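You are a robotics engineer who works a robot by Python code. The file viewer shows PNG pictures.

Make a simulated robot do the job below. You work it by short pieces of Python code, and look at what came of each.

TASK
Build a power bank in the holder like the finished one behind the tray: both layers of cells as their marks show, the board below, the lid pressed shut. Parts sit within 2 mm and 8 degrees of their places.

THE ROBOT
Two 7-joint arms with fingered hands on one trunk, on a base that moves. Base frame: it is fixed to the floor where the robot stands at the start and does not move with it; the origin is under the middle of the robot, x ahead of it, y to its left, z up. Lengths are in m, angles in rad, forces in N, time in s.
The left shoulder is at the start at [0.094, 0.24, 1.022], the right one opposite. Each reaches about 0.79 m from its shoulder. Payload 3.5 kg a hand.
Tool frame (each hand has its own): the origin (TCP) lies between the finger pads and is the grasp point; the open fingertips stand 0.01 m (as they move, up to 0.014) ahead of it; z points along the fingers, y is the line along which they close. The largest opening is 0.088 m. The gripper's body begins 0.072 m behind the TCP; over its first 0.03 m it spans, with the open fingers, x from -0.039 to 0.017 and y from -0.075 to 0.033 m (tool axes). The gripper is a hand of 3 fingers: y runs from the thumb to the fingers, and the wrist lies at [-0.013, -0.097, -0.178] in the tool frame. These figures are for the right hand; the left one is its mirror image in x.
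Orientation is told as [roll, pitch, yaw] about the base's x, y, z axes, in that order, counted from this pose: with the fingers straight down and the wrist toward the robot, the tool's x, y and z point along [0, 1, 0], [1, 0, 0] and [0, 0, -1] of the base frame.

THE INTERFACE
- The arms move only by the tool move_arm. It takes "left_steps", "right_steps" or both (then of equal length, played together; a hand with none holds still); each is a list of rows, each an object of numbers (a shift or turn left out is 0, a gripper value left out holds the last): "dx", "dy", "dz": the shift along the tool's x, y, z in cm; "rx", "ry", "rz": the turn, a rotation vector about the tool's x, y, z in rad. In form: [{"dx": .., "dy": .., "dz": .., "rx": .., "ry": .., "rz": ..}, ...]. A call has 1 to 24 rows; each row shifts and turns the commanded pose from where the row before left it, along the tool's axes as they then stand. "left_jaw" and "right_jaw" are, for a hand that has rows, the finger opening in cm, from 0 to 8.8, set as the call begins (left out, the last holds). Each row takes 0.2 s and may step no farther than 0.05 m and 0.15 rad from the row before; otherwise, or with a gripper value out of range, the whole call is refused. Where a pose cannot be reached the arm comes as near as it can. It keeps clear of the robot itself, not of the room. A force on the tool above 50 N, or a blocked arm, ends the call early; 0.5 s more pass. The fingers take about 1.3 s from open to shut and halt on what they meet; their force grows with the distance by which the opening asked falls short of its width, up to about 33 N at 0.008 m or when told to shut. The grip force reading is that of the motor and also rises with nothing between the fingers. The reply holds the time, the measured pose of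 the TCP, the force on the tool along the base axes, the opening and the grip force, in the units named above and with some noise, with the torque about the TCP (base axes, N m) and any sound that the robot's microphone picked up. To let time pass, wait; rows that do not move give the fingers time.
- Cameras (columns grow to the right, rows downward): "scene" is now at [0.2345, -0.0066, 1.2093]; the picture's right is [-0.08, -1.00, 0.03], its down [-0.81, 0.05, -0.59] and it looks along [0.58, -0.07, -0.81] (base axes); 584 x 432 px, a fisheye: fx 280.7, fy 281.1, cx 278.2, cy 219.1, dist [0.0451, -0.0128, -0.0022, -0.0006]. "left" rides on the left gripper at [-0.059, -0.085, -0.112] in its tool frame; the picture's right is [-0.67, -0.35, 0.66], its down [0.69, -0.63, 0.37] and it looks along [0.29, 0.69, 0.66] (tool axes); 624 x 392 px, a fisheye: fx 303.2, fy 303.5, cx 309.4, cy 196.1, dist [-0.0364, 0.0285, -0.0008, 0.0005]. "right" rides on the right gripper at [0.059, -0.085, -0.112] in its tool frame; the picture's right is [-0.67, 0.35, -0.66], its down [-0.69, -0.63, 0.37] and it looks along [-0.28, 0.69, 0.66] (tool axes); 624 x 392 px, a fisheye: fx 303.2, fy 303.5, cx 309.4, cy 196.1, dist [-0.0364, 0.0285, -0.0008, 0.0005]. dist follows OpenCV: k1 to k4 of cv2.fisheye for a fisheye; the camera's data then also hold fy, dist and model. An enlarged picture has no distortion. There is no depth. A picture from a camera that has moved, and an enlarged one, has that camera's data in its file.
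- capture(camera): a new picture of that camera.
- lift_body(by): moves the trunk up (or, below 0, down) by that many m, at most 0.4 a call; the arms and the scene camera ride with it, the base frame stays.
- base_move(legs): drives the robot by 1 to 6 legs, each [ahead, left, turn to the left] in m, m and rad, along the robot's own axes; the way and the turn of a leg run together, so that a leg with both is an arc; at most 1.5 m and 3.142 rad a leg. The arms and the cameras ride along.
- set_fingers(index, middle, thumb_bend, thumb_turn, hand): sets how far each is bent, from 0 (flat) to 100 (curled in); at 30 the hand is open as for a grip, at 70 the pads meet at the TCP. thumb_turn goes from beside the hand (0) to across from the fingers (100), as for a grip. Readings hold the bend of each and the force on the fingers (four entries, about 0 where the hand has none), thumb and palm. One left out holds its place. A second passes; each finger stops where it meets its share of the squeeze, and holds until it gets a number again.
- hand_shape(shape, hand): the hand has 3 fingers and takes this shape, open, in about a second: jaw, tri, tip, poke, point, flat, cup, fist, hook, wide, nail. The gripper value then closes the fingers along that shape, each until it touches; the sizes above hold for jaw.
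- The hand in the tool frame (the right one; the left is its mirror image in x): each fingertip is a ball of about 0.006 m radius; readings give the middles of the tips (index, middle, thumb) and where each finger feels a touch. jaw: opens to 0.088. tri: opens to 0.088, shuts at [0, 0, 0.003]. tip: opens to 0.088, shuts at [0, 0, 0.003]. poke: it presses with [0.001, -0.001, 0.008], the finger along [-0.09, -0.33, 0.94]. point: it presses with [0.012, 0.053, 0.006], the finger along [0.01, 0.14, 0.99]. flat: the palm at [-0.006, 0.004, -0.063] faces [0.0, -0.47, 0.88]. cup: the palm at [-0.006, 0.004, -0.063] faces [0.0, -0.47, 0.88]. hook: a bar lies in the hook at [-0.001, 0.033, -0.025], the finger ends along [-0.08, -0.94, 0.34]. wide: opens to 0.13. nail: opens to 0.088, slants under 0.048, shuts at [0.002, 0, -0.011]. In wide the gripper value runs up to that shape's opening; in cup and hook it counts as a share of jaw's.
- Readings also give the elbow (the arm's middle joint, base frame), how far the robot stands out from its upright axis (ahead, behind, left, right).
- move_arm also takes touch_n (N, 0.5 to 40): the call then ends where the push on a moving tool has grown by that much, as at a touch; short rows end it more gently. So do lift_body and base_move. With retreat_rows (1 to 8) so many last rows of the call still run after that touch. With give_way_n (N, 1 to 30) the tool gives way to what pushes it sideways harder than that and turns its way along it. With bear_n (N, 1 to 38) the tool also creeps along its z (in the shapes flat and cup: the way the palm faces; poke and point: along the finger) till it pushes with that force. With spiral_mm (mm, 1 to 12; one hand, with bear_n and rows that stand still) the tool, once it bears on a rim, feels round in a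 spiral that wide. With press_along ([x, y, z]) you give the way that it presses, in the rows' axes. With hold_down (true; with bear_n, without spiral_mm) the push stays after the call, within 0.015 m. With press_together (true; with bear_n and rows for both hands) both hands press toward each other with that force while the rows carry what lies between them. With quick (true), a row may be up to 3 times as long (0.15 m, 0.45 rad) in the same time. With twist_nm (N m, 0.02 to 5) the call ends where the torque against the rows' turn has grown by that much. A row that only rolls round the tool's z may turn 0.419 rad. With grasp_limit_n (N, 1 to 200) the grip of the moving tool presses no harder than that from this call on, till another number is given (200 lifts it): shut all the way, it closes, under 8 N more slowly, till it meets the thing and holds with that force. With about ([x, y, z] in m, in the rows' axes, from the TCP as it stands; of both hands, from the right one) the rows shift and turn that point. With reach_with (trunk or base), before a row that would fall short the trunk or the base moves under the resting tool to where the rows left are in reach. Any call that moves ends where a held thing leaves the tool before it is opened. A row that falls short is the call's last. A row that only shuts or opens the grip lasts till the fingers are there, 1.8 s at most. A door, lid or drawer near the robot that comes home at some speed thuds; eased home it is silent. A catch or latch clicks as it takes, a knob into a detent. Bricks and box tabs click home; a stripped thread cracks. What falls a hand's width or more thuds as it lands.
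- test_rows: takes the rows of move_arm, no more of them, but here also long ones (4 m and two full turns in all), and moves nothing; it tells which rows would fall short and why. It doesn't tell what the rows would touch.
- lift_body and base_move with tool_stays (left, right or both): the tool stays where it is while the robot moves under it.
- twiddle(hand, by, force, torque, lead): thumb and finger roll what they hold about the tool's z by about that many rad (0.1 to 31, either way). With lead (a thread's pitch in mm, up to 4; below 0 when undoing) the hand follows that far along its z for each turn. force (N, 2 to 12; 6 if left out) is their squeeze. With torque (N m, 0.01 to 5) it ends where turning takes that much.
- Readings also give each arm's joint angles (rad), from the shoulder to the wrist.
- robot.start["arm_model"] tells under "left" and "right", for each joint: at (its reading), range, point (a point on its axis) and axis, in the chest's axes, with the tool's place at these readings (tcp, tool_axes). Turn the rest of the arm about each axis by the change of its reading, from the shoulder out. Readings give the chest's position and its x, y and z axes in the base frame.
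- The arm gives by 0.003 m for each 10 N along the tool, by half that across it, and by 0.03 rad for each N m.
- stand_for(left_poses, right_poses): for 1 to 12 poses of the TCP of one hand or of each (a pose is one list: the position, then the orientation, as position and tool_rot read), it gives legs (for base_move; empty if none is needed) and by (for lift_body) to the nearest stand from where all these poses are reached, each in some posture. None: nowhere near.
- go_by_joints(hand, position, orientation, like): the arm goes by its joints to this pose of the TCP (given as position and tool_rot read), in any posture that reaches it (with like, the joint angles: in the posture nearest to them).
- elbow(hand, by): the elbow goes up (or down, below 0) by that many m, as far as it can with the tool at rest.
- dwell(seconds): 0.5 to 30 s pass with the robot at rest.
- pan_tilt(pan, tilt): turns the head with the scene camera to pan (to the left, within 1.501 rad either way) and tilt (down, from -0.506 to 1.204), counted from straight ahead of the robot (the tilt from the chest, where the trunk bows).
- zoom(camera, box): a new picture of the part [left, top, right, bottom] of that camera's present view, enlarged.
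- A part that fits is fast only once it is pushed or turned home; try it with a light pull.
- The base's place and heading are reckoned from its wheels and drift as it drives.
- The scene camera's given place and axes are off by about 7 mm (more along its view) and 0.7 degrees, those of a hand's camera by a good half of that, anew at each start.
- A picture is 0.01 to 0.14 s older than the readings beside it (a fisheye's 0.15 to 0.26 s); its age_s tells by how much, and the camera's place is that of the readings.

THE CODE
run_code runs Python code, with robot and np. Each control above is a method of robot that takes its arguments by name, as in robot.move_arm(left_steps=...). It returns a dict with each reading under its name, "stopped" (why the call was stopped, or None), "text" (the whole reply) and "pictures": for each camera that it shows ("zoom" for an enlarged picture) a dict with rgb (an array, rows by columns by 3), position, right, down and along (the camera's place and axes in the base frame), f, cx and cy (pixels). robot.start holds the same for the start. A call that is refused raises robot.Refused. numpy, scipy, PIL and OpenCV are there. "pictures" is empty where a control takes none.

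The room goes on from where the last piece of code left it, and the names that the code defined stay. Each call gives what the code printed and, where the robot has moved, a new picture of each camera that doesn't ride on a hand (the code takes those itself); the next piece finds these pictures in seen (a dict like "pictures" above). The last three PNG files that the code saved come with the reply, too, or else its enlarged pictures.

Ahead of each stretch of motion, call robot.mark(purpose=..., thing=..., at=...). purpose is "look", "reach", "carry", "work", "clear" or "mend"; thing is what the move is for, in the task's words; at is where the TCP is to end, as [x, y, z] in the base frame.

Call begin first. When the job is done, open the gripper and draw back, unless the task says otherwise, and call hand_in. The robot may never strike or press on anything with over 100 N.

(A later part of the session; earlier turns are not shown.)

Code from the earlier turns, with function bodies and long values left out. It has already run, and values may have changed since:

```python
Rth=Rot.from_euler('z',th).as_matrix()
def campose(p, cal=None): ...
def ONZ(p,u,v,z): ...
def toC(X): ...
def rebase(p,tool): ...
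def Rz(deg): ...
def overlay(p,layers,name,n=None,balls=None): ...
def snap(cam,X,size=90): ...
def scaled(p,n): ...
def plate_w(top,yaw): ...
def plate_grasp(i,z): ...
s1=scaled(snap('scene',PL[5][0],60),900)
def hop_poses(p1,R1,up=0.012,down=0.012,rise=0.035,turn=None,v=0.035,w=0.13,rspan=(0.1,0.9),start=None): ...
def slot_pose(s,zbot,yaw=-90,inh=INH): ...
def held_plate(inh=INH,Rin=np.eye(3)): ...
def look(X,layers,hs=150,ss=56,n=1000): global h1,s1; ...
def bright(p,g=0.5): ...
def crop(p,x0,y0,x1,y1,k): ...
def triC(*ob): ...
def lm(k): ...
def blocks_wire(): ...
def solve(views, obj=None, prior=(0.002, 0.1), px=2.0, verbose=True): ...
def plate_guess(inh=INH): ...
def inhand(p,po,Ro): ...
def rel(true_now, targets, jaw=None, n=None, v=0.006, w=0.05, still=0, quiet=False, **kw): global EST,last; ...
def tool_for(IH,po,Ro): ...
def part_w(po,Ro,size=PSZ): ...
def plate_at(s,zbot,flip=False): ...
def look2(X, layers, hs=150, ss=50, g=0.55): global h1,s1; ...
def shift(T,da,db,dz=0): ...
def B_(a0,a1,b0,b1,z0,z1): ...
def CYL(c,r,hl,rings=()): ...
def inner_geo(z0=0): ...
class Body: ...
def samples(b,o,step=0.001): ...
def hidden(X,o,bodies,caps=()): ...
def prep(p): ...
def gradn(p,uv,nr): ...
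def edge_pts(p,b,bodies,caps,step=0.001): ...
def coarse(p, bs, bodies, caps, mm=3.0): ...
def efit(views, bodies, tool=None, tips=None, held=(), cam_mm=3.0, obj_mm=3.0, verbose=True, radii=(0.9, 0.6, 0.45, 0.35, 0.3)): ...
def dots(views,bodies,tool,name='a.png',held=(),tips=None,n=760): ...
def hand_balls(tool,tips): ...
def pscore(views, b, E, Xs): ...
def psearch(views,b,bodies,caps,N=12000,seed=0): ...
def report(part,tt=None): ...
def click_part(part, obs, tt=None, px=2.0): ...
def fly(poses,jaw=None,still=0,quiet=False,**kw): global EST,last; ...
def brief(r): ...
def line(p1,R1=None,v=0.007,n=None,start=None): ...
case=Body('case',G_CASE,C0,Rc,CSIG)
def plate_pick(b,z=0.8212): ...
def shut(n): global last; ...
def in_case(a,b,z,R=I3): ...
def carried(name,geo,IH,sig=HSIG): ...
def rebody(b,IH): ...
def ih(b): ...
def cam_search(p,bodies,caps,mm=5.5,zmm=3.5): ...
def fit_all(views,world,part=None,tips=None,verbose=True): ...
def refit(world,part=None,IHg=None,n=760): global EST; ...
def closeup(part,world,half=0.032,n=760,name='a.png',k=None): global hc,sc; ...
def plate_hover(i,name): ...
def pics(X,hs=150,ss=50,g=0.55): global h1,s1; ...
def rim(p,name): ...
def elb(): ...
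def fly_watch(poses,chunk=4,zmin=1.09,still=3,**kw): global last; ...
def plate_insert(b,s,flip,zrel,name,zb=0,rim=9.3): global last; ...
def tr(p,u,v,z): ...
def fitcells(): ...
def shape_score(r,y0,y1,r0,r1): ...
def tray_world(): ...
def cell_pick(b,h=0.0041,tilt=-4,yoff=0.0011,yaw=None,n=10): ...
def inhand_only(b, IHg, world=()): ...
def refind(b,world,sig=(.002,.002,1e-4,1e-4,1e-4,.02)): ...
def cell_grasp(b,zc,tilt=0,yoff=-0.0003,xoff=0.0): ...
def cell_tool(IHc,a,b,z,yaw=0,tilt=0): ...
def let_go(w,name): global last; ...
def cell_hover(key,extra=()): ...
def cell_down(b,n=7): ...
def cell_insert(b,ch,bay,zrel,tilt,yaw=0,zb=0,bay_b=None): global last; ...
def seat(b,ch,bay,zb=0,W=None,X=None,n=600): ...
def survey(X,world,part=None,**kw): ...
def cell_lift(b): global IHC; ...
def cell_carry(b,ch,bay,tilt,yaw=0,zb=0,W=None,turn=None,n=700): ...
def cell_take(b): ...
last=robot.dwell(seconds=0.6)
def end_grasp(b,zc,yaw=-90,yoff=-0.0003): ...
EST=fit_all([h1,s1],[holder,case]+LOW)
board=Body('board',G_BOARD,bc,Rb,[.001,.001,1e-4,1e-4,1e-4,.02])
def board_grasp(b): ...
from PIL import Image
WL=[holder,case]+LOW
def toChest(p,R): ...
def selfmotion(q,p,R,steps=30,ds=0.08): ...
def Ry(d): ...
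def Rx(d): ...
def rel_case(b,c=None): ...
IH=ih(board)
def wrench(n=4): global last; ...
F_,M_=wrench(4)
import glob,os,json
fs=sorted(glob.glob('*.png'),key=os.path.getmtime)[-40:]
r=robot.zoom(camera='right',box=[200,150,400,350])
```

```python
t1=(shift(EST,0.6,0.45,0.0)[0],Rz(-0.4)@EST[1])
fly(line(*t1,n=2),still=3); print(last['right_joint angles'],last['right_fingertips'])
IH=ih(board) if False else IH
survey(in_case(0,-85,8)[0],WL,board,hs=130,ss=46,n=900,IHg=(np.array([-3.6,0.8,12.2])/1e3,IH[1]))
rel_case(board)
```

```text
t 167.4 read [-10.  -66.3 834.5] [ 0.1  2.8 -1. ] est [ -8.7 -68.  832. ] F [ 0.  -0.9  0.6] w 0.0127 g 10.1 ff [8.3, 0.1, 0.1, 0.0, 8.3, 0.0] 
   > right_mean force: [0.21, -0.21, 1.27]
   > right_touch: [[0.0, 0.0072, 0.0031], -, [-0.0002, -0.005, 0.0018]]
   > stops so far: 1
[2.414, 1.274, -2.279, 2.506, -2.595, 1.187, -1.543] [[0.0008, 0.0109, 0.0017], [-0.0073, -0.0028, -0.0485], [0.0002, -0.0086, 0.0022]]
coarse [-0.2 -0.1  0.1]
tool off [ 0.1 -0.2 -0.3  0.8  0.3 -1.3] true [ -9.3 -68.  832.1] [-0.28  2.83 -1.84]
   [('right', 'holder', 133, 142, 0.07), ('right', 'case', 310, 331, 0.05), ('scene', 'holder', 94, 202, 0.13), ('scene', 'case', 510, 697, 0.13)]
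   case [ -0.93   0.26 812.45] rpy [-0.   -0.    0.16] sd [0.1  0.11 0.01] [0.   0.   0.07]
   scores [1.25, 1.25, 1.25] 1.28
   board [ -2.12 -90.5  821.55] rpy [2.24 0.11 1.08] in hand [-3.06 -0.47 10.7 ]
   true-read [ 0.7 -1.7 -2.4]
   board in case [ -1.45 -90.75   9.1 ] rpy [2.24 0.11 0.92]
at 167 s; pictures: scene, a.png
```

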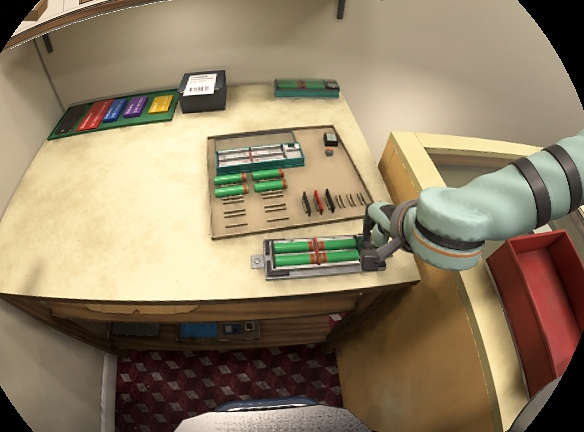

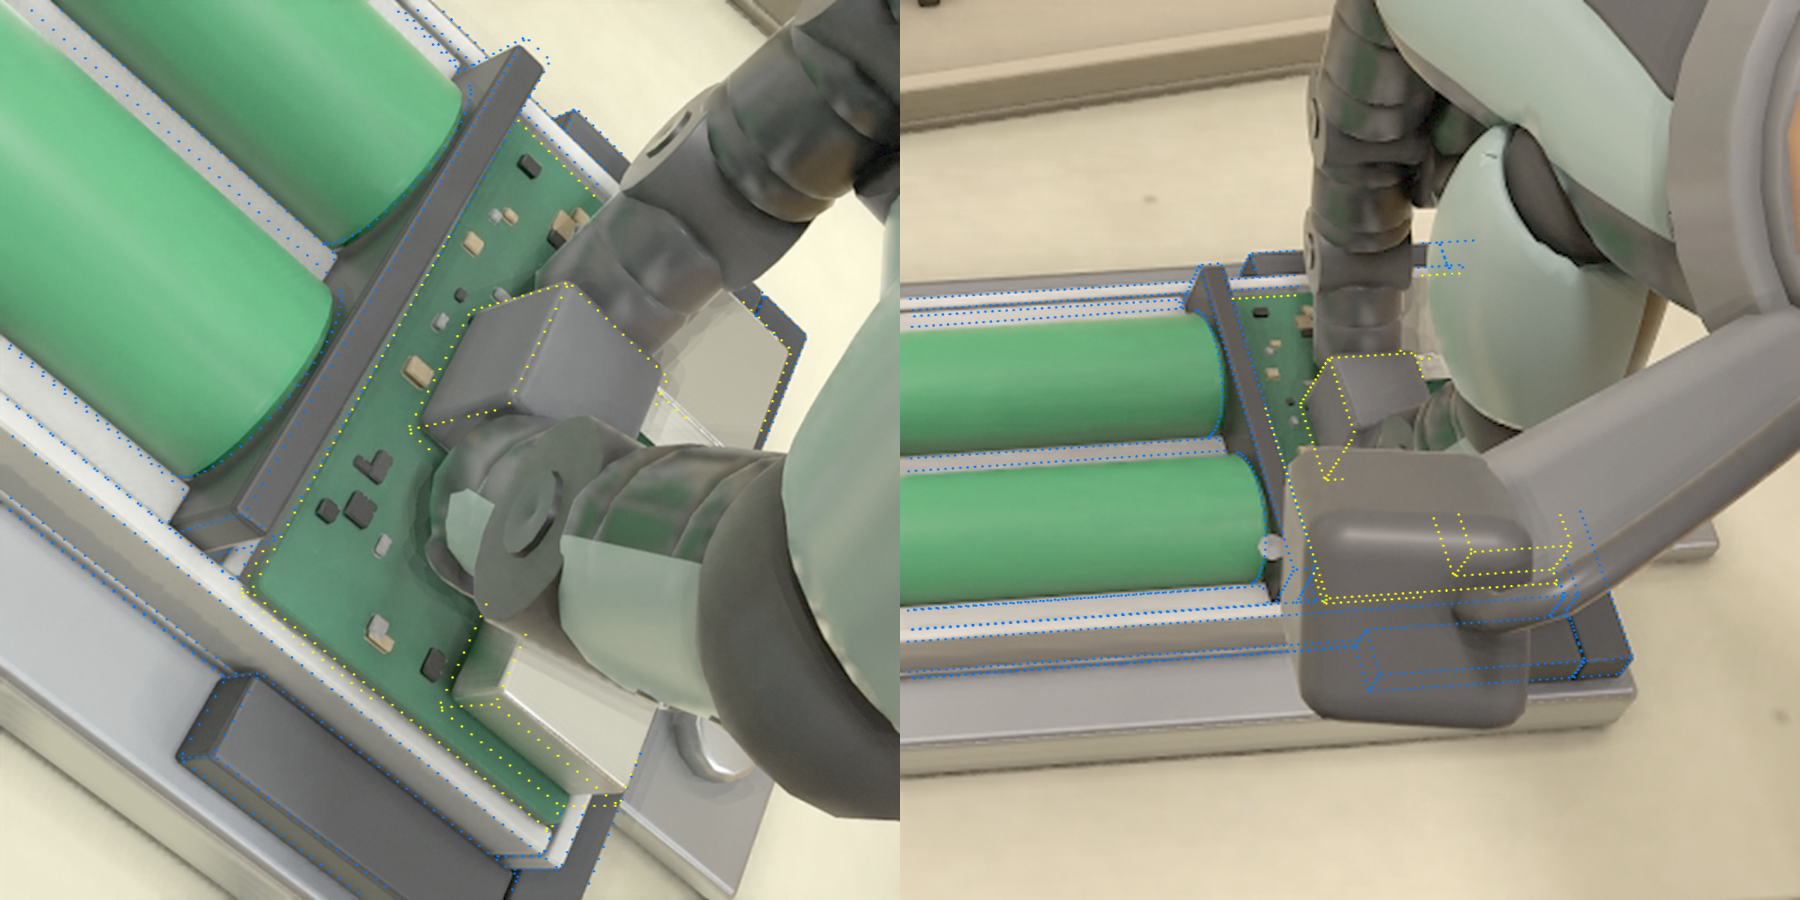

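```python
ims=[];ZZ={}
for k,X,s in (('nl',in_case(-22,-78,9)[0],26),('nr',in_case(-22,-105,9)[0],26),('fl',in_case(21,-79,10)[0],26),('fr',in_case(20,-106,14)[0],26)):
    p=scaled(snap('right',X,s),800);ZZ[k]=rebase(p,EST);ims.append(bright(p,0.6)['rgb'][:800,:800])
Image.fromarray(np.concatenate([np.concatenate(ims[:2],1),np.concatenate(ims[2:],1)],0)).save('a.png')
print(p['f'],np.linalg.norm(campose(p)[0]-X), toC(campose(p)[0]))
```

```text
2984.358974358975 0.17275203463771416 [-0.0744 -0.023   0.9457]
at 167 s; pictures: a.png
```

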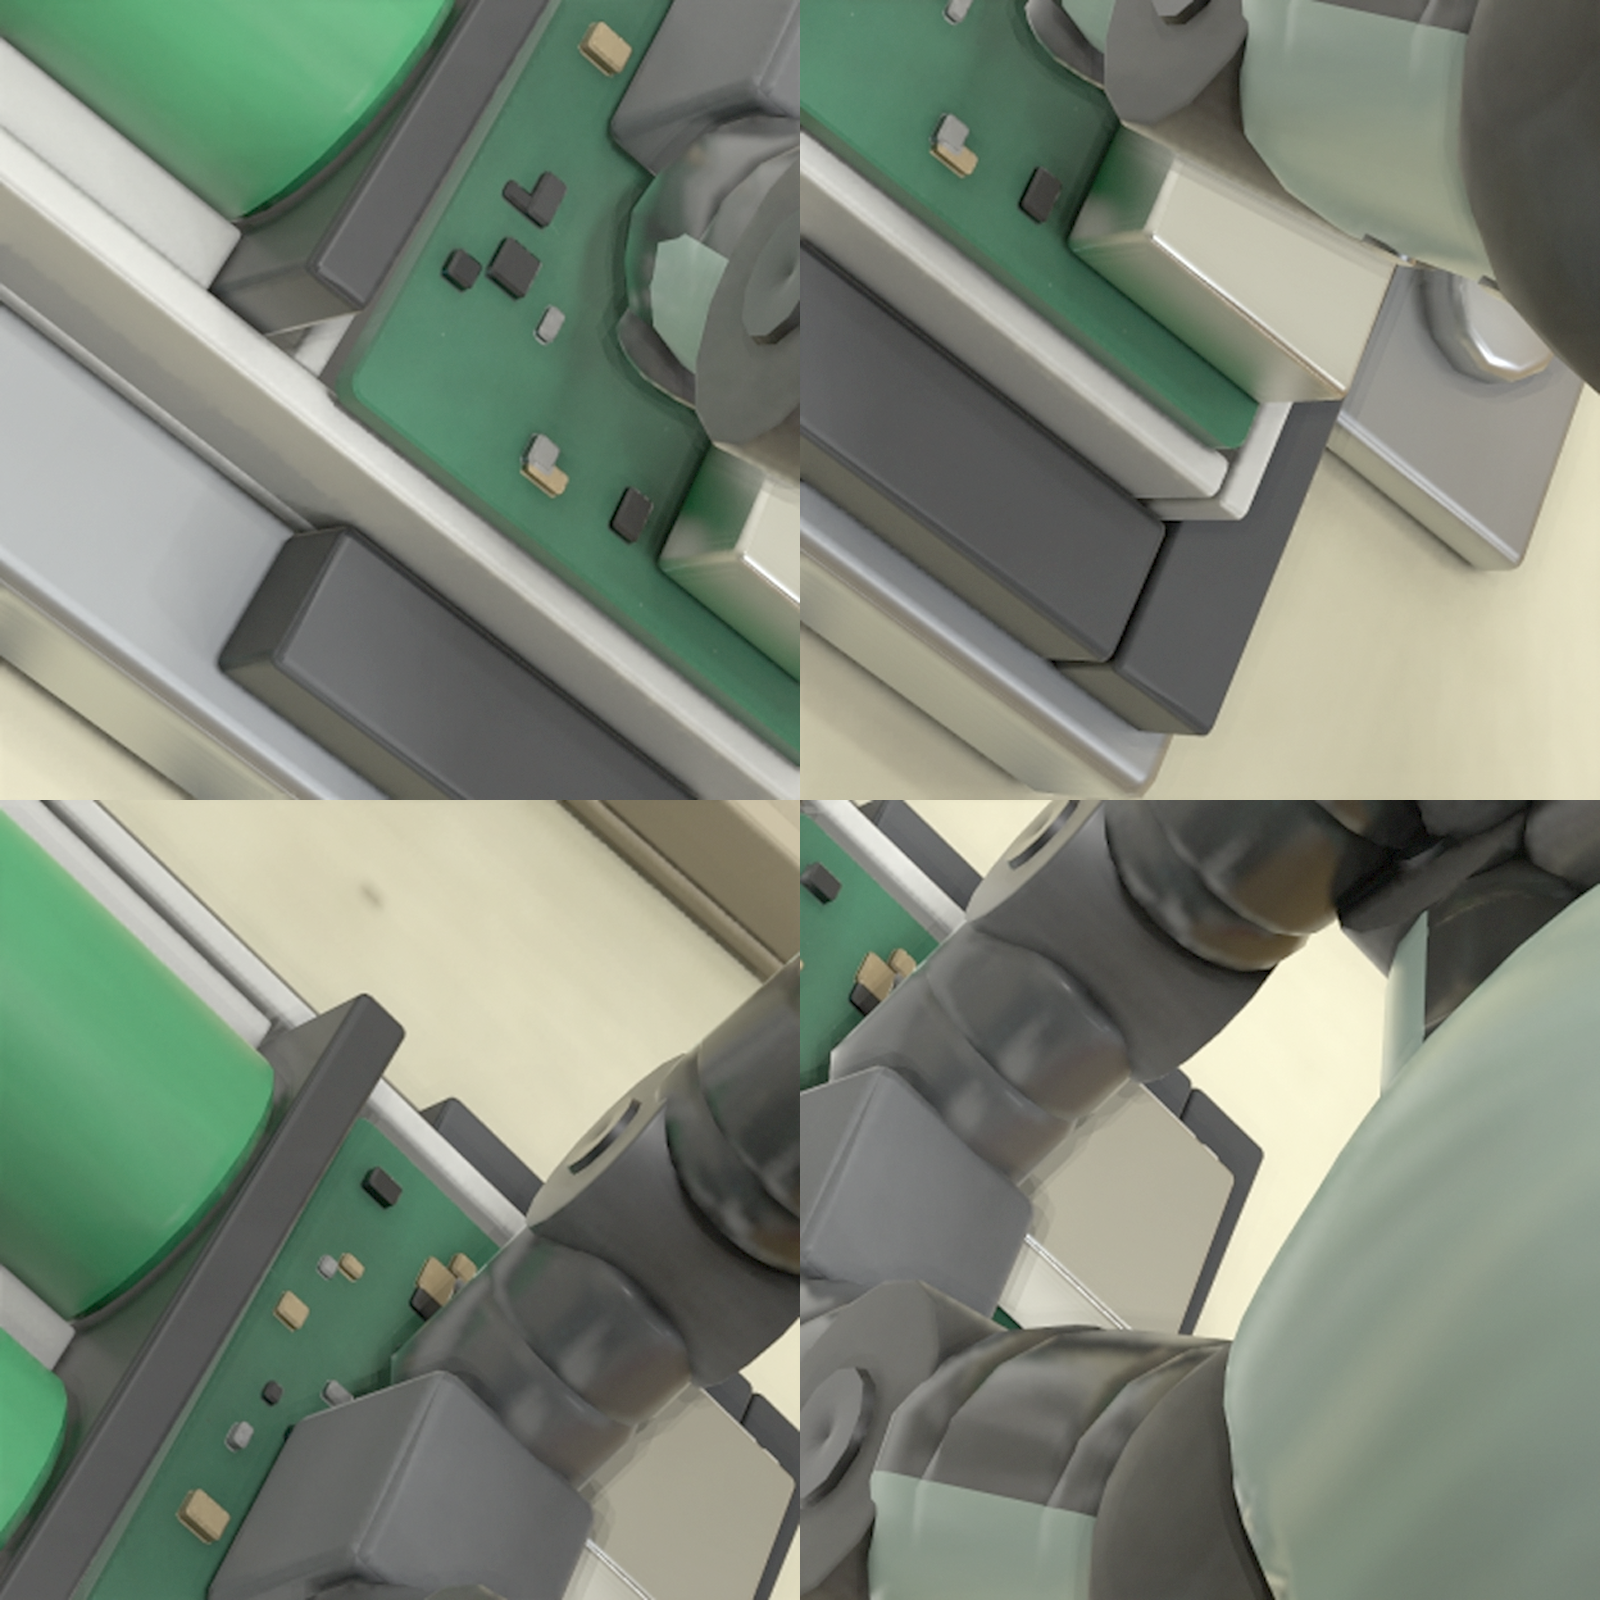

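```python
def cz(p,u,v,z):
    X=ONZ(p,u,v,case.p[2]+z/1e3);return (case.R.T@(X-case.p)*1e3).round(2)
print('wall inner top edge left of board',cz(ZZ['nl'],300,362,9.3),cz(ZZ['nl'],215,290,9.3),'outer',cz(ZZ['nl'],275,395,9.3))
print('board bottom near edge',cz(ZZ['nl'],345,410,9.3),cz(ZZ['nl'],600,608,9.3),cz(ZZ['nr'],200,283,9.3),cz(ZZ['nr'],412,449,9.3))
print('board bottom left edge',cz(ZZ['nl'],332,385,9.3),cz(ZZ['nl'],358,318,9.3),'divider',cz(ZZ['nl'],297,358,8.9),cz(ZZ['nl'],318,376,8.9))
print('board top near-left',cz(ZZ['nl'],352,392,10.9),'left edge',cz(ZZ['nl'],440,220,10.9),cz(ZZ['nl'],540,40,10.9))
print('board top right edge',cz(ZZ['nr'],441,444,10.9),cz(ZZ['nr'],459,403,10.9),'right wall outer',cz(ZZ['nr'],447,512,9.3),cz(ZZ['nr'],492,403,9.3),'inner',cz(ZZ['nr'],423,495,9.3))
print('board far edge top',cz(ZZ['fl'],368,320,10.9),cz(ZZ['fl'],494,442,10.9),'far wall outer',cz(ZZ['fl'],380,280,9.3),cz(ZZ['fl'],525,420,9.3))
```

```text
wall inner top edge left of board [-24.05 -73.59   9.3 ] [-23.91 -68.37   9.3 ] outer [-25.88 -73.37   9.3 ]
board bottom near edge [-24.47 -76.65   9.3 ] [-24.26 -92.86   9.3 ] [-24.35 -92.3    9.3 ] [ -24.23 -106.75    9.3 ]
board bottom left edge [-23.95 -75.49   9.3 ] [-20.83 -74.94   9.3 ] divider [-23.83 -73.53   8.9 ] [-23.87 -74.85   8.9 ]
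board top near-left [-24.28 -75.82  10.9 ] left edge [-15.46 -75.33  10.9 ] [ -5.11 -75.14  10.9 ]
board top right edge [ -23.81 -107.08   10.9 ] [ -21.7  -107.14   10.9 ] right wall outer [ -25.55 -110.01    9.3 ] [ -19.98 -110.04    9.3 ] inner [ -25.62 -108.35    9.3 ]
board far edge top [ 21.74 -75.41  10.9 ] [ 21.73 -85.7   10.9 ] far wall outer [ 25.6  -75.51   9.3 ] [ 25.66 -87.64   9.3 ]
at 167 s; pictures: none, as the robot has not moved
```

```python
board.p,board.R=in_case(-1.1,-91.15,9.3,Rz(0.3)); IH=ih(board);print(IH[0]*1e3)
t1=shift(EST,1.2,-0.15,0.0)
fly(line(*t1,n=2),still=3); print(last['right_joint angles'],last['right_fingertips'])
survey(in_case(0,-85,8)[0],WL,None,hs=130,ss=46,n=700)
ims=[]
for k,X,s in (('nl',in_case(-22,-78,9)[0],26),('nr',in_case(-22,-105,9)[0],26),('fl',in_case(21,-79,10)[0],26)):
    p=scaled(snap('right',X,s),660);ZZ[k]=rebase(p,EST);ims.append(bright(p,0.6)['rgb'][:660,:660])
Image.fromarray(np.concatenate(ims,1)).save('a.png')
```

```text
[-3.4517 -0.1234 10.4971]
t 168.5 read [ -8.5 -67.1 833.3] [ 0.1  2.8 -1. ] est [ -8.1 -68.2 832.1] F [-0.4  0.8  0.8] w 0.0115 g 10.3 ff [7.3, 0.0, 0.1, 0.0, 8.2, 0.1] 
   > right_mean force: [-0.5, -0.99, 1.12]
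   > right_touch: [[0.0003, 0.0065, 0.0031], -, [0.0002, -0.0048, 0.002]]
   > stops so far: 1
[2.412, 1.276, -2.281, 2.501, -2.594, 1.182, -1.546] [[0.001, 0.0116, 0.003], [-0.0073, -0.0028, -0.0485], [0.0002, -0.0086, 0.0022]]
coarse [ 0.2 -0.6 -0.1]
tool off [-0.   0.1  0.3  1.2 -0.9 -0.9] true [ -7.8 -68.8 831.9] [-0.33  2.78 -1.77]
   [('right', 'holder', 133, 142, 0.11), ('right', 'case', 322, 378, 0.07), ('scene', 'holder', 97, 203, 0.16), ('scene', 'case', 528, 731, 0.12)]
   case [ -0.86   0.26 812.45] rpy [-0.   -0.    0.21] sd [0.11 0.09 0.01] [0.   0.   0.07]
   true-read [ 0.6 -1.7 -1.4]
at 169 s; pictures: scene, a.png
```

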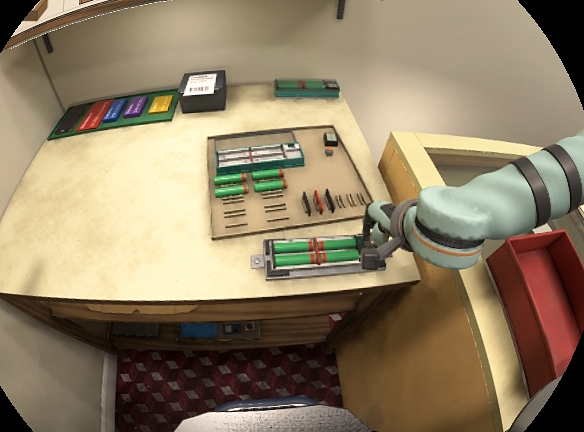

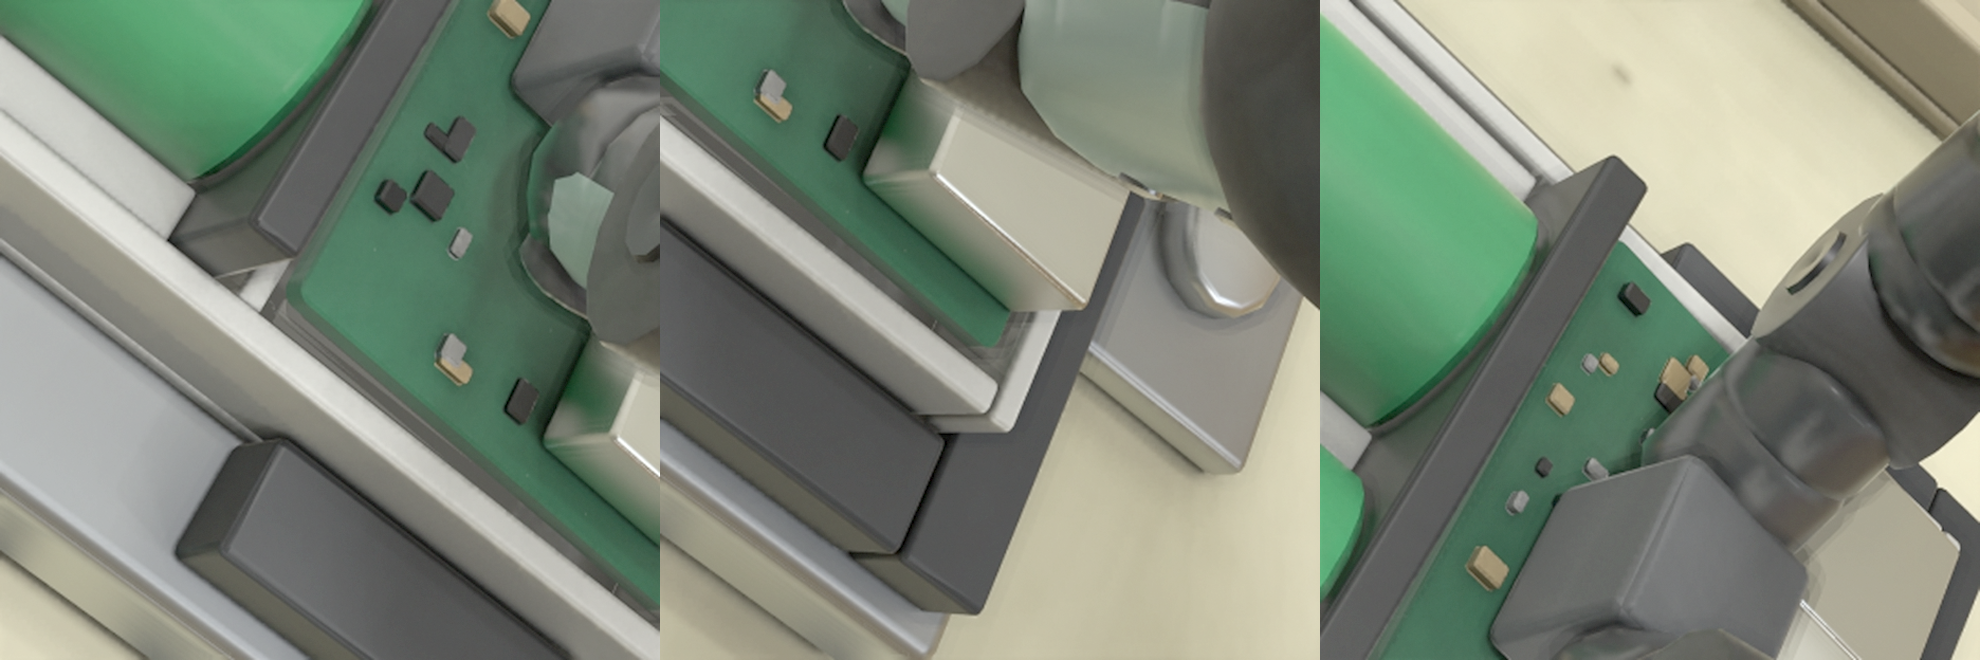

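```python
for k,X,s in (('nl',in_case(-20,-78,9)[0],26),('nr',in_case(-22,-105,9)[0],26)):
    ZZ[k]=rebase(scaled(snap('right',X,s),1800),EST)
c1=crop(bright(ZZ['nl'],0.6),500,500,1200,1200,1.3);c2=crop(bright(ZZ['nr'],0.6),600,600,1300,1300,1.3)
Image.fromarray(np.concatenate([c1['rgb'],c2['rgb']],1)).save('a.png');print(c1['rgb'].shape)
```

```text
(910, 910, 3)
at 169 s; pictures: a.png
```

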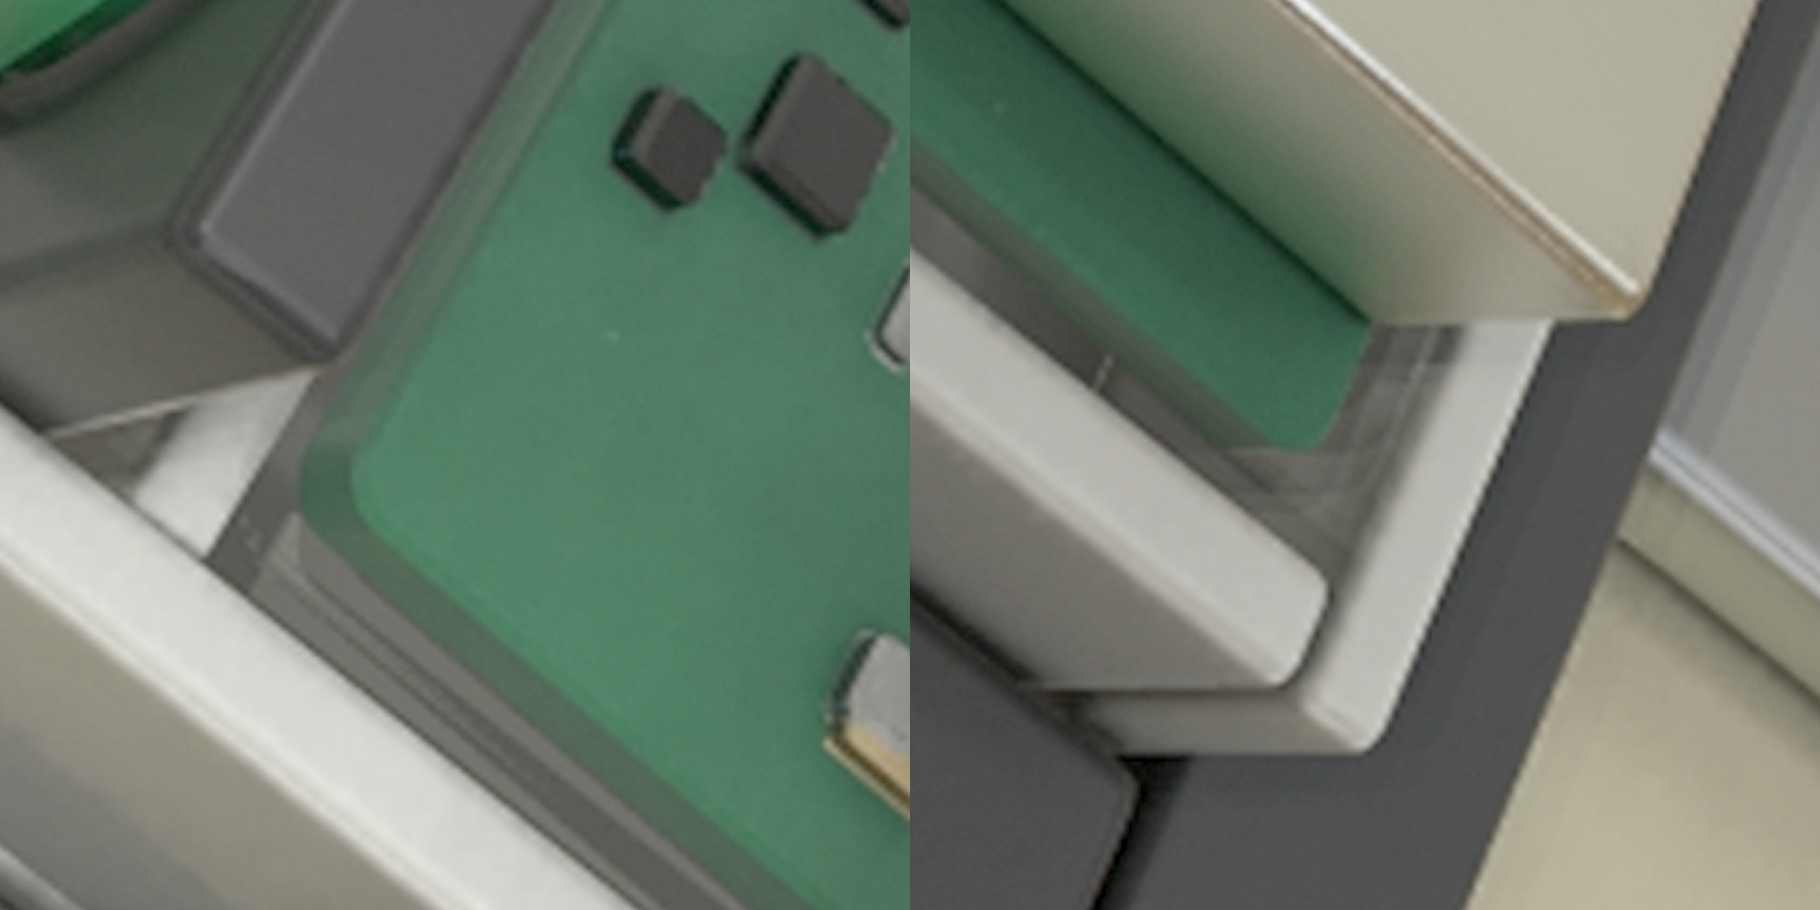

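```python
for z in (9.3,8.5):
    print('z',z)
    print(' wall inner',cz(c1,205,557,9.3),cz(c1,600,885,9.3),'divider',cz(c1,212,545,8.9),cz(c1,310,380,8.9))
    print(' board bottom near',cz(c1,345,570,z),cz(c1,700,860,z),cz(c2,20,195,z),'left',cz(c1,305,455,z),cz(c1,345,365,z))
    print(' board top near',cz(c1,400,555,z+1.6),cz(c1,800,895,z+1.6),cz(c2,350,430,z+1.6),'left',cz(c1,375,430,z+1.6),cz(c1,600,20,z+1.6),'right',cz(c2,432,410,z+1.6),cz(c2,460,330,z+1.6))
    print(' right wall inner',cz(c2,440,590,9.3),cz(c2,555,330,9.3))
    print(' far edge top',cz(ZZ['fl'],305,245,z+1.6),cz(ZZ['fl'],410,350,z+1.6),'far wall outer',cz(ZZ['fl'],312,224,9.3),cz(ZZ['fl'],428,335,9.3))
ZZ['fl']=rebase(scaled(snap('right',in_case(22,-79,10)[0],26),1800),EST)
c3=crop(bright(ZZ['fl'],0.6),550,550,1250,1250,1.3)
p=bright(scaled(snap('scene',in_case(23,-79,9)[0],14),2400),0.6);p['adj']=s1['adj'];c4=crop(p,850,850,1550,1550,1.3)
Image.fromarray(np.concatenate([c3['rgb'],c4['rgb']],1)).save('a.png')
```

```text
z 9.3
 wall inner [-24.05 -74.66   9.3 ] [-24.24 -83.1    9.3 ] divider [-23.69 -74.82   8.9 ] [-20.76 -74.83   8.9 ]
 board bottom near [-22.88 -76.76   9.3 ] [-22.97 -84.41   9.3 ] [-23.35 -97.9    9.3 ] left [-21.88 -75.22   9.3 ] [-20.4  -75.04   9.3 ]
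 board top near [-22.82 -76.74  10.9 ] [-23.07 -85.43  10.9 ] [ -23.64 -104.38   10.9 ] left [-21.56 -75.35  10.9 ] [-14.19 -75.16  10.9 ] right [ -22.56 -105.69   10.9 ] [ -21.24 -105.58   10.9 ]
 right wall inner [ -24.14 -108.26    9.3 ] [ -19.56 -108.4     9.3 ]
 far edge top [ 23.1  -75.38  10.9 ] [ 22.86 -85.85  10.9 ] far wall outer [ 26.05 -75.73   9.3 ] [ 26.12 -87.36   9.3 ]
z 8.5
 wall inner [-24.05 -74.66   9.3 ] [-24.24 -83.1    9.3 ] divider [-23.69 -74.82   8.9 ] [-20.76 -74.83   8.9 ]
 board bottom near [-22.56 -77.1    8.5 ] [-22.65 -84.8    8.5 ] [-23.04 -98.38   8.5 ] left [-21.55 -75.56   8.5 ] [-20.06 -75.37   8.5 ]
 board top near [-22.49 -77.08  10.1 ] [-22.74 -85.84  10.1 ] [ -23.33 -104.91   10.1 ] left [-21.23 -75.69  10.1 ] [-13.81 -75.49  10.1 ] right [ -22.23 -106.22   10.1 ] [ -20.91 -106.12   10.1 ]
 right wall inner [ -24.14 -108.26    9.3 ] [ -19.56 -108.4     9.3 ]
 far edge top [ 23.73 -75.72  10.1 ] [ 23.48 -86.25  10.1 ] far wall outer [ 26.05 -75.73   9.3 ] [ 26.12 -87.36   9.3 ]
at 169 s; pictures: a.png
```

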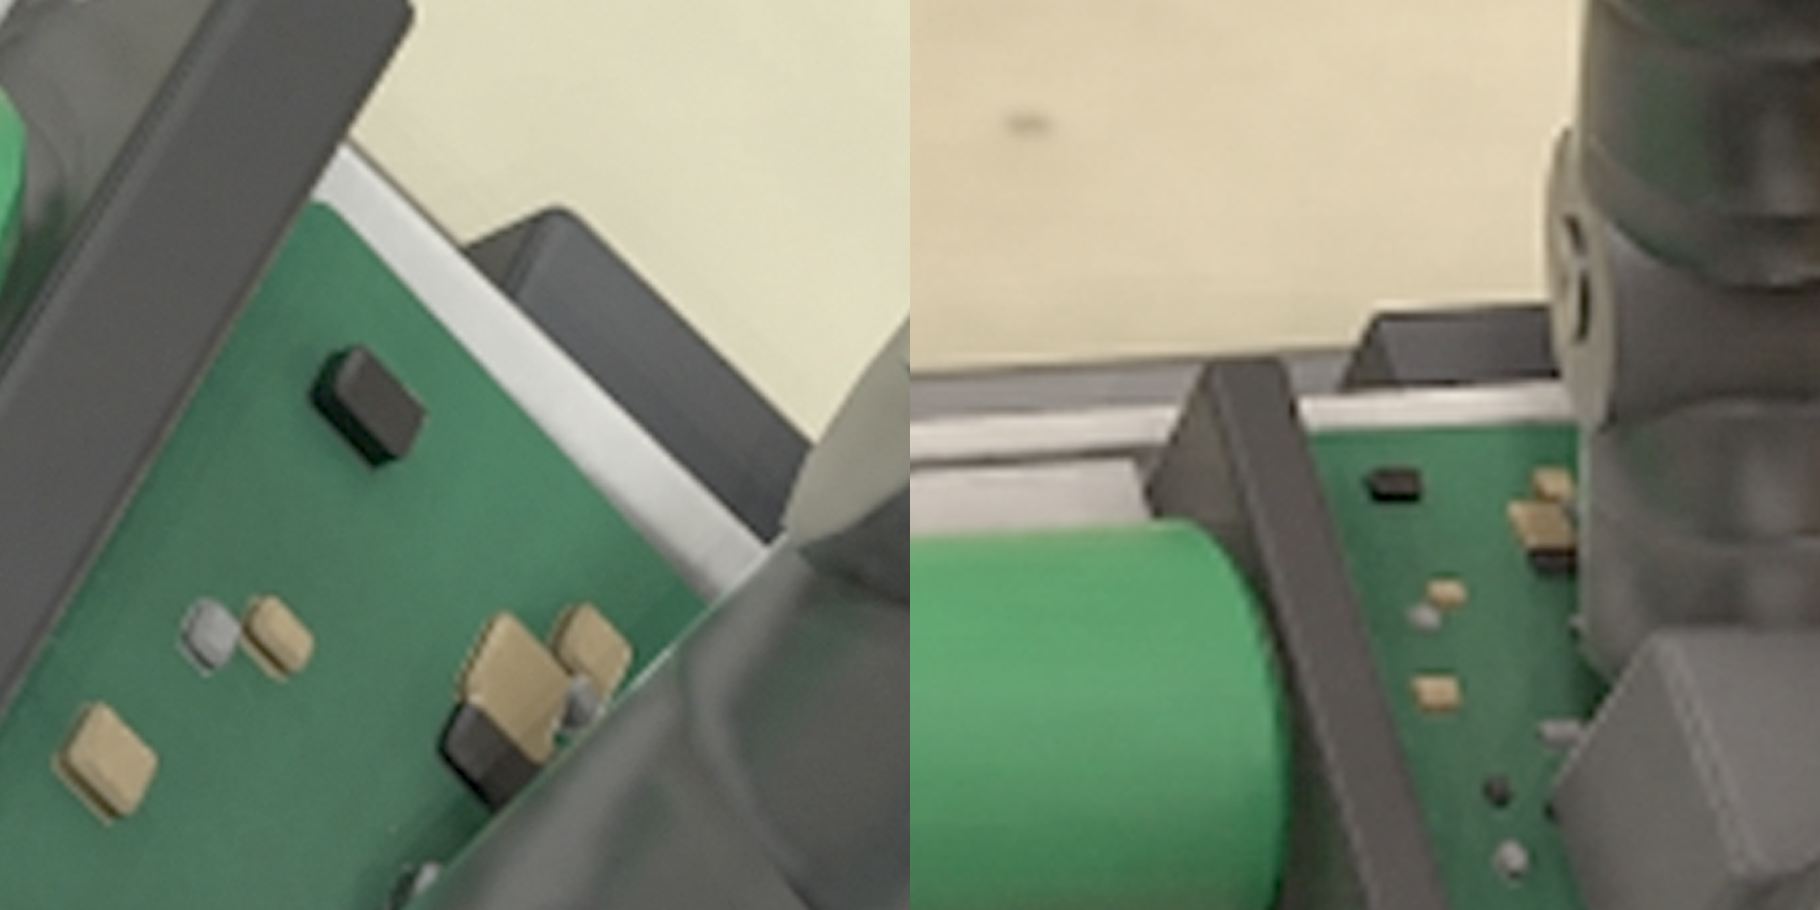

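```python
t1=(shift(EST,-0.1,-0.6,0.0)[0],Rz(-0.4)@EST[1])
t2=shift(t1,0.0,0,-8.0)
fly(line(*t1,n=2)+line(*t2,n=9,start=t1),touch_n=2.5,still=2); print(last['right_joint angles'],last['right_fingertips'])
survey(in_case(0,-85,8)[0],WL,None,hs=150,ss=46,n=800)
```

```text
t 170.6 read [ -7.2 -68.  832.7] [-0.5  2.9 -0.9] est [ -6.5 -69.7 831.3] F [-0.8 -0.4  1.3] w 0.0112 g 10.3 ff [8.1, 0.1, 0.0, 0.0, 8.2, 0.1] STOP stopped in row 8 (right hand): the force on the tool changed by as much as was asked; the 
   > right_touch: [[0.0011, 0.0075, 0.0033], -, [-0.0002, -0.0056, 0.0019]]
   > stops so far: 1
[2.402, 1.272, -2.279, 2.499, -2.606, 1.189, -1.534] [[0.001, 0.0116, 0.003], [-0.0073, -0.0028, -0.0485], [0.0002, -0.0086, 0.0022]]
coarse [-2.1  0.9 -0.6]
tool off [-0.1  0.2  0.1  1.2  3.4  1. ] true [ -8.8 -68.5 830.6] [-0.78  3.03 -1.59]
   [('right', 'holder', 134, 198, 0.07), ('right', 'case', 422, 466, 0.06), ('scene', 'holder', 91, 202, 0.16), ('scene', 'case', 527, 728, 0.11)]
   case [ -0.91   0.2  812.45] rpy [-0.   -0.    0.18] sd [0.11 0.07 0.01] [0.   0.   0.07]
   true-read [-1.7 -0.5 -2.1]
at 171 s; pictures: scene, a.png
```

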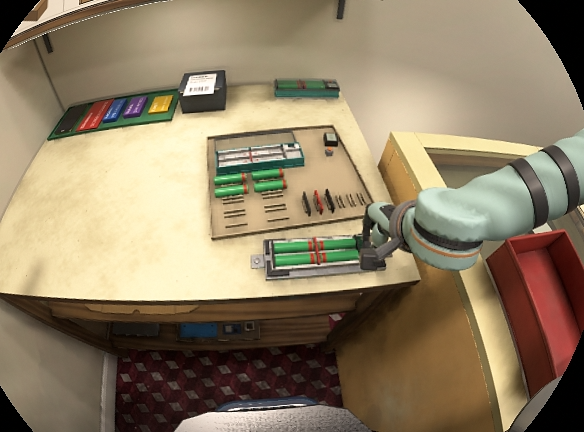

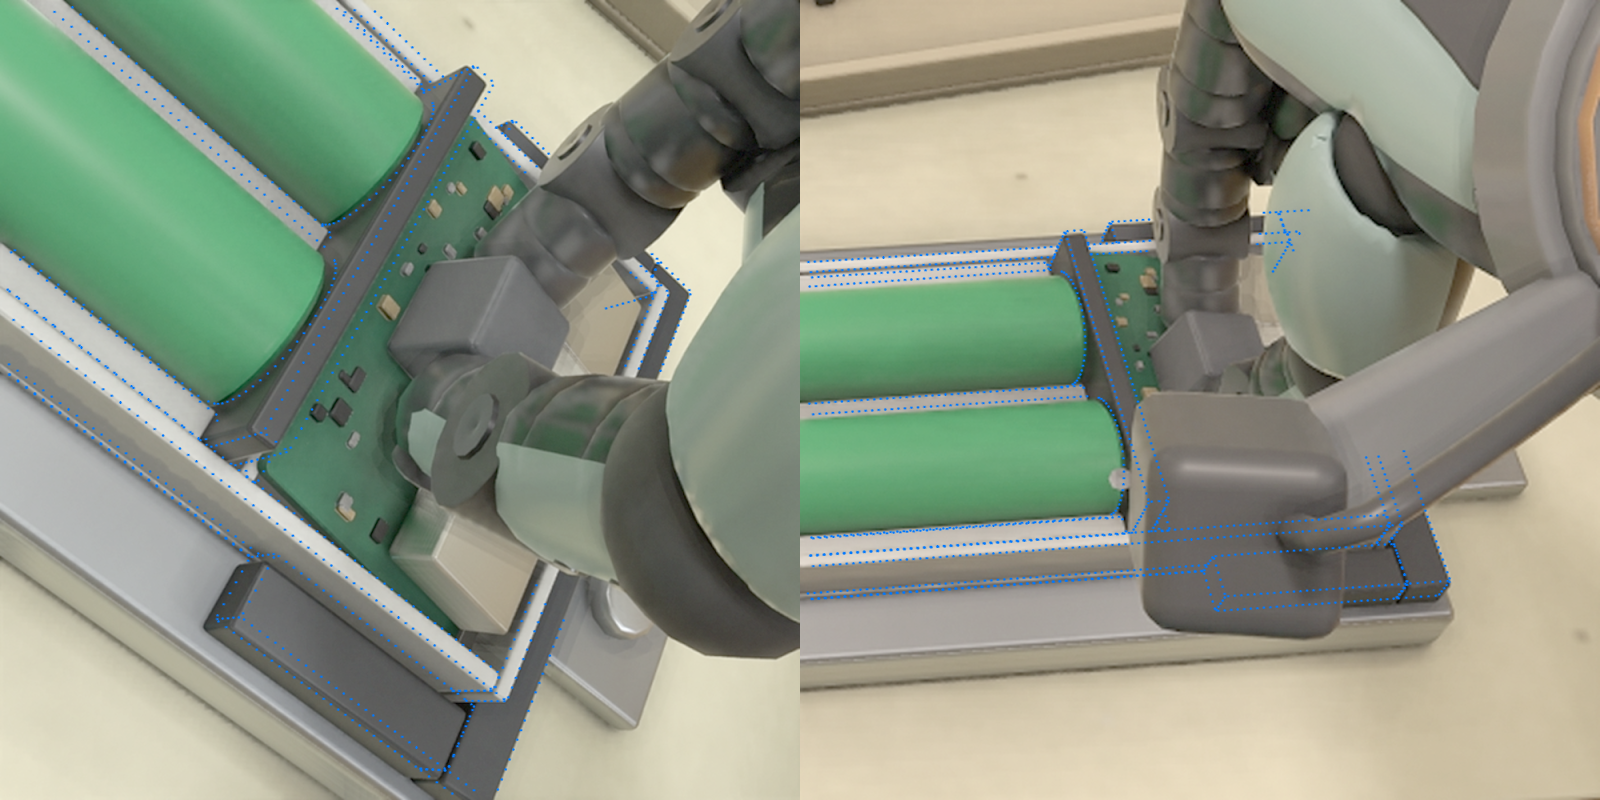

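```python
pB=rebase(scaled(snap('right',in_case(0,-91,8)[0],125),1500),EST);pBb=bright(pB,0.6)
Image.fromarray(pBb['rgb']).save('a.png')
```

```text
at 171 s; pictures: a.png
```

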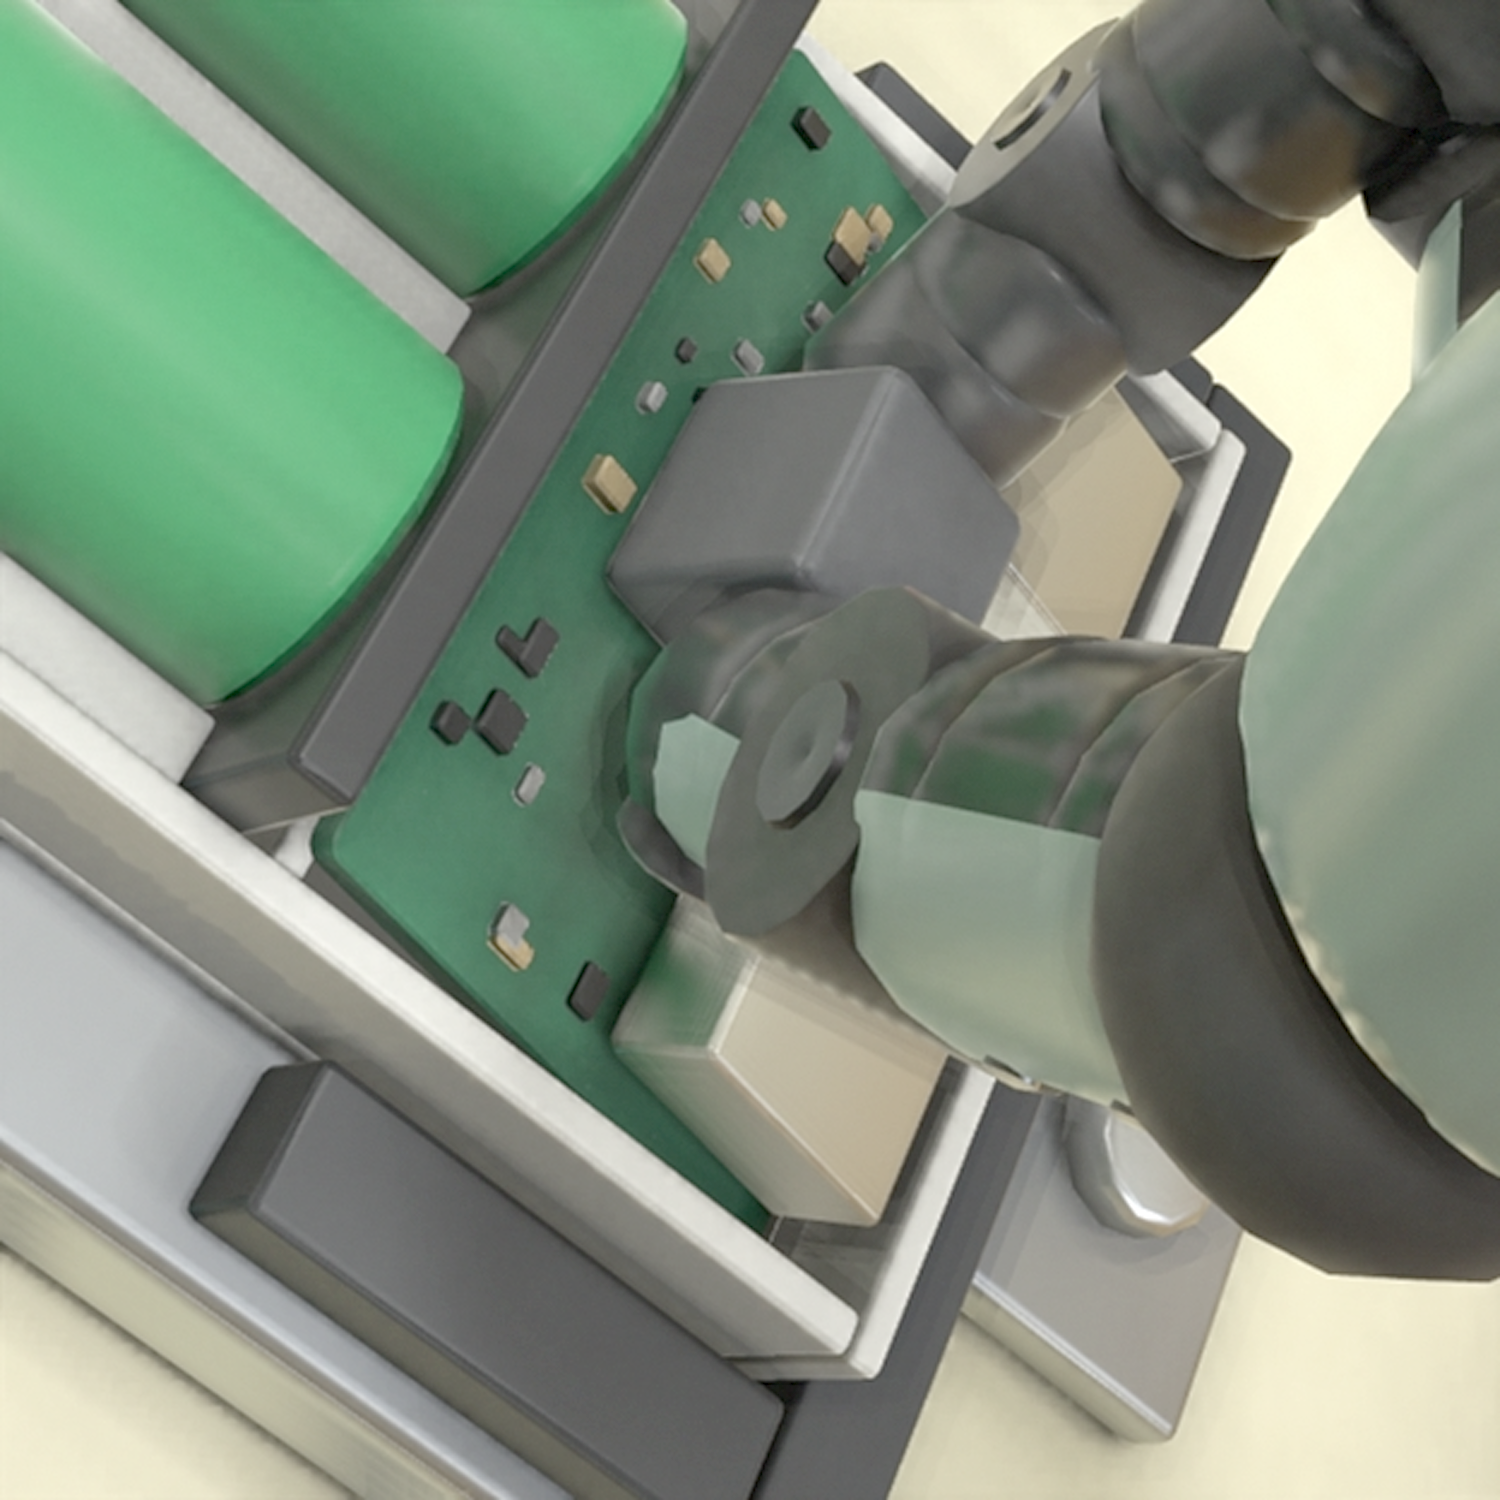

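```python
board.p,board.R=in_case(0,-90,5.0,Rx(13));board.sig=[.002,.002,.002,.1,.1,.1]
O=[((-21.3,-2.2,8.1),(713,1050)),((-21.3,-16,8.1),(877,1227)),((-21.3,-16,1.6),(770,1216)),((-21.3,-2.2,1.6),(610,1043)),
   ((21.3,-16,8.1),(1183,480)),((-5.9,11,13.7),(797,570)),((5.9,11,13.7),(897,365)),((5.9,-1,13.7),(1022,520)),((-5.9,11,1.6),(604,572)),((5.9,11,1.6),(708,378)),
   (((-23.25,16,1.6),(-23.25,-16,1.6)),(345,880)),(((-23.25,16,1.6),(-23.25,-16,1.6)),(480,1008)),(((23.25,16,1.6),(23.25,-16,1.6)),(815,65)),(((23.25,16,1.6),(23.25,-16,1.6)),(920,210)),
   (((-23.25,16,0),(23.25,16,0)),(316,830)),(((-23.25,16,1.6),(23.25,16,1.6)),(335,832))]
click_part(board,[(pB,O)],EST,px=3);rel_case(board)
for k in((-23,16,0),(23,16,0),(-23,-16,0),(23,-16,0),(-21.3,-16,8.1),(21.3,-16,8.1),(0,5,9.8)):
    print(k,(case.R.T@(board.p+board.R@np.array(k)/1e3-case.p)*1e3).round(2))
print('divider',cz(pB,300,878,8.9),cz(pB,275,860,8.9),'right wall inner',cz(pB,860,1320,9.3),cz(pB,965,1065,9.3),cz(pB,1145,637,9.3),cz(pB,1222,435,9.3))
print('pinch',(case.R.T@(EST[0]+EST[1]@np.array([0.0006,0.0015,0.0026])-case.p)*1e3).round(2))
```

```text
px [ 6.4  0.8  2.6  7.5  5.1  4.3  5.4  9.8 11.1  4.6 21.6 17.2  3.2  0.4  0.4  5.6]
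   board [ -0.06 -89.29 817.61] rpy [13.43 -0.12  0.01] in hand [-1.27  1.31 12.99]
   board in case [  0.57 -89.5    5.15] rpy [13.43 -0.12 -0.18]
(-23, 16, 0) [-22.39 -73.86   8.82]
(23, 16, 0) [ 23.61 -74.     8.92]
(-23, -16, 0) [ -22.47 -104.99    1.39]
(23, -16, 0) [  23.53 -105.13    1.49]
(-21.3, -16, 8.1) [ -20.79 -106.87    9.27]
(21.3, -16, 8.1) [  21.8  -107.      9.36]
(0, 5, 9.8) [  0.55 -86.91  15.85]
divider [-24.2  -74.27   8.9 ] [-24.24 -72.91   8.9 ] right wall inner [ -24.53 -107.9     9.3 ] [ -12.11 -107.97    9.3 ] [  12.45 -108.34    9.3 ] [  25.6  -108.06    9.3 ]
pinch [  1.37 -87.36  15.46]
at 171 s; pictures: none, as the robot has not moved
```

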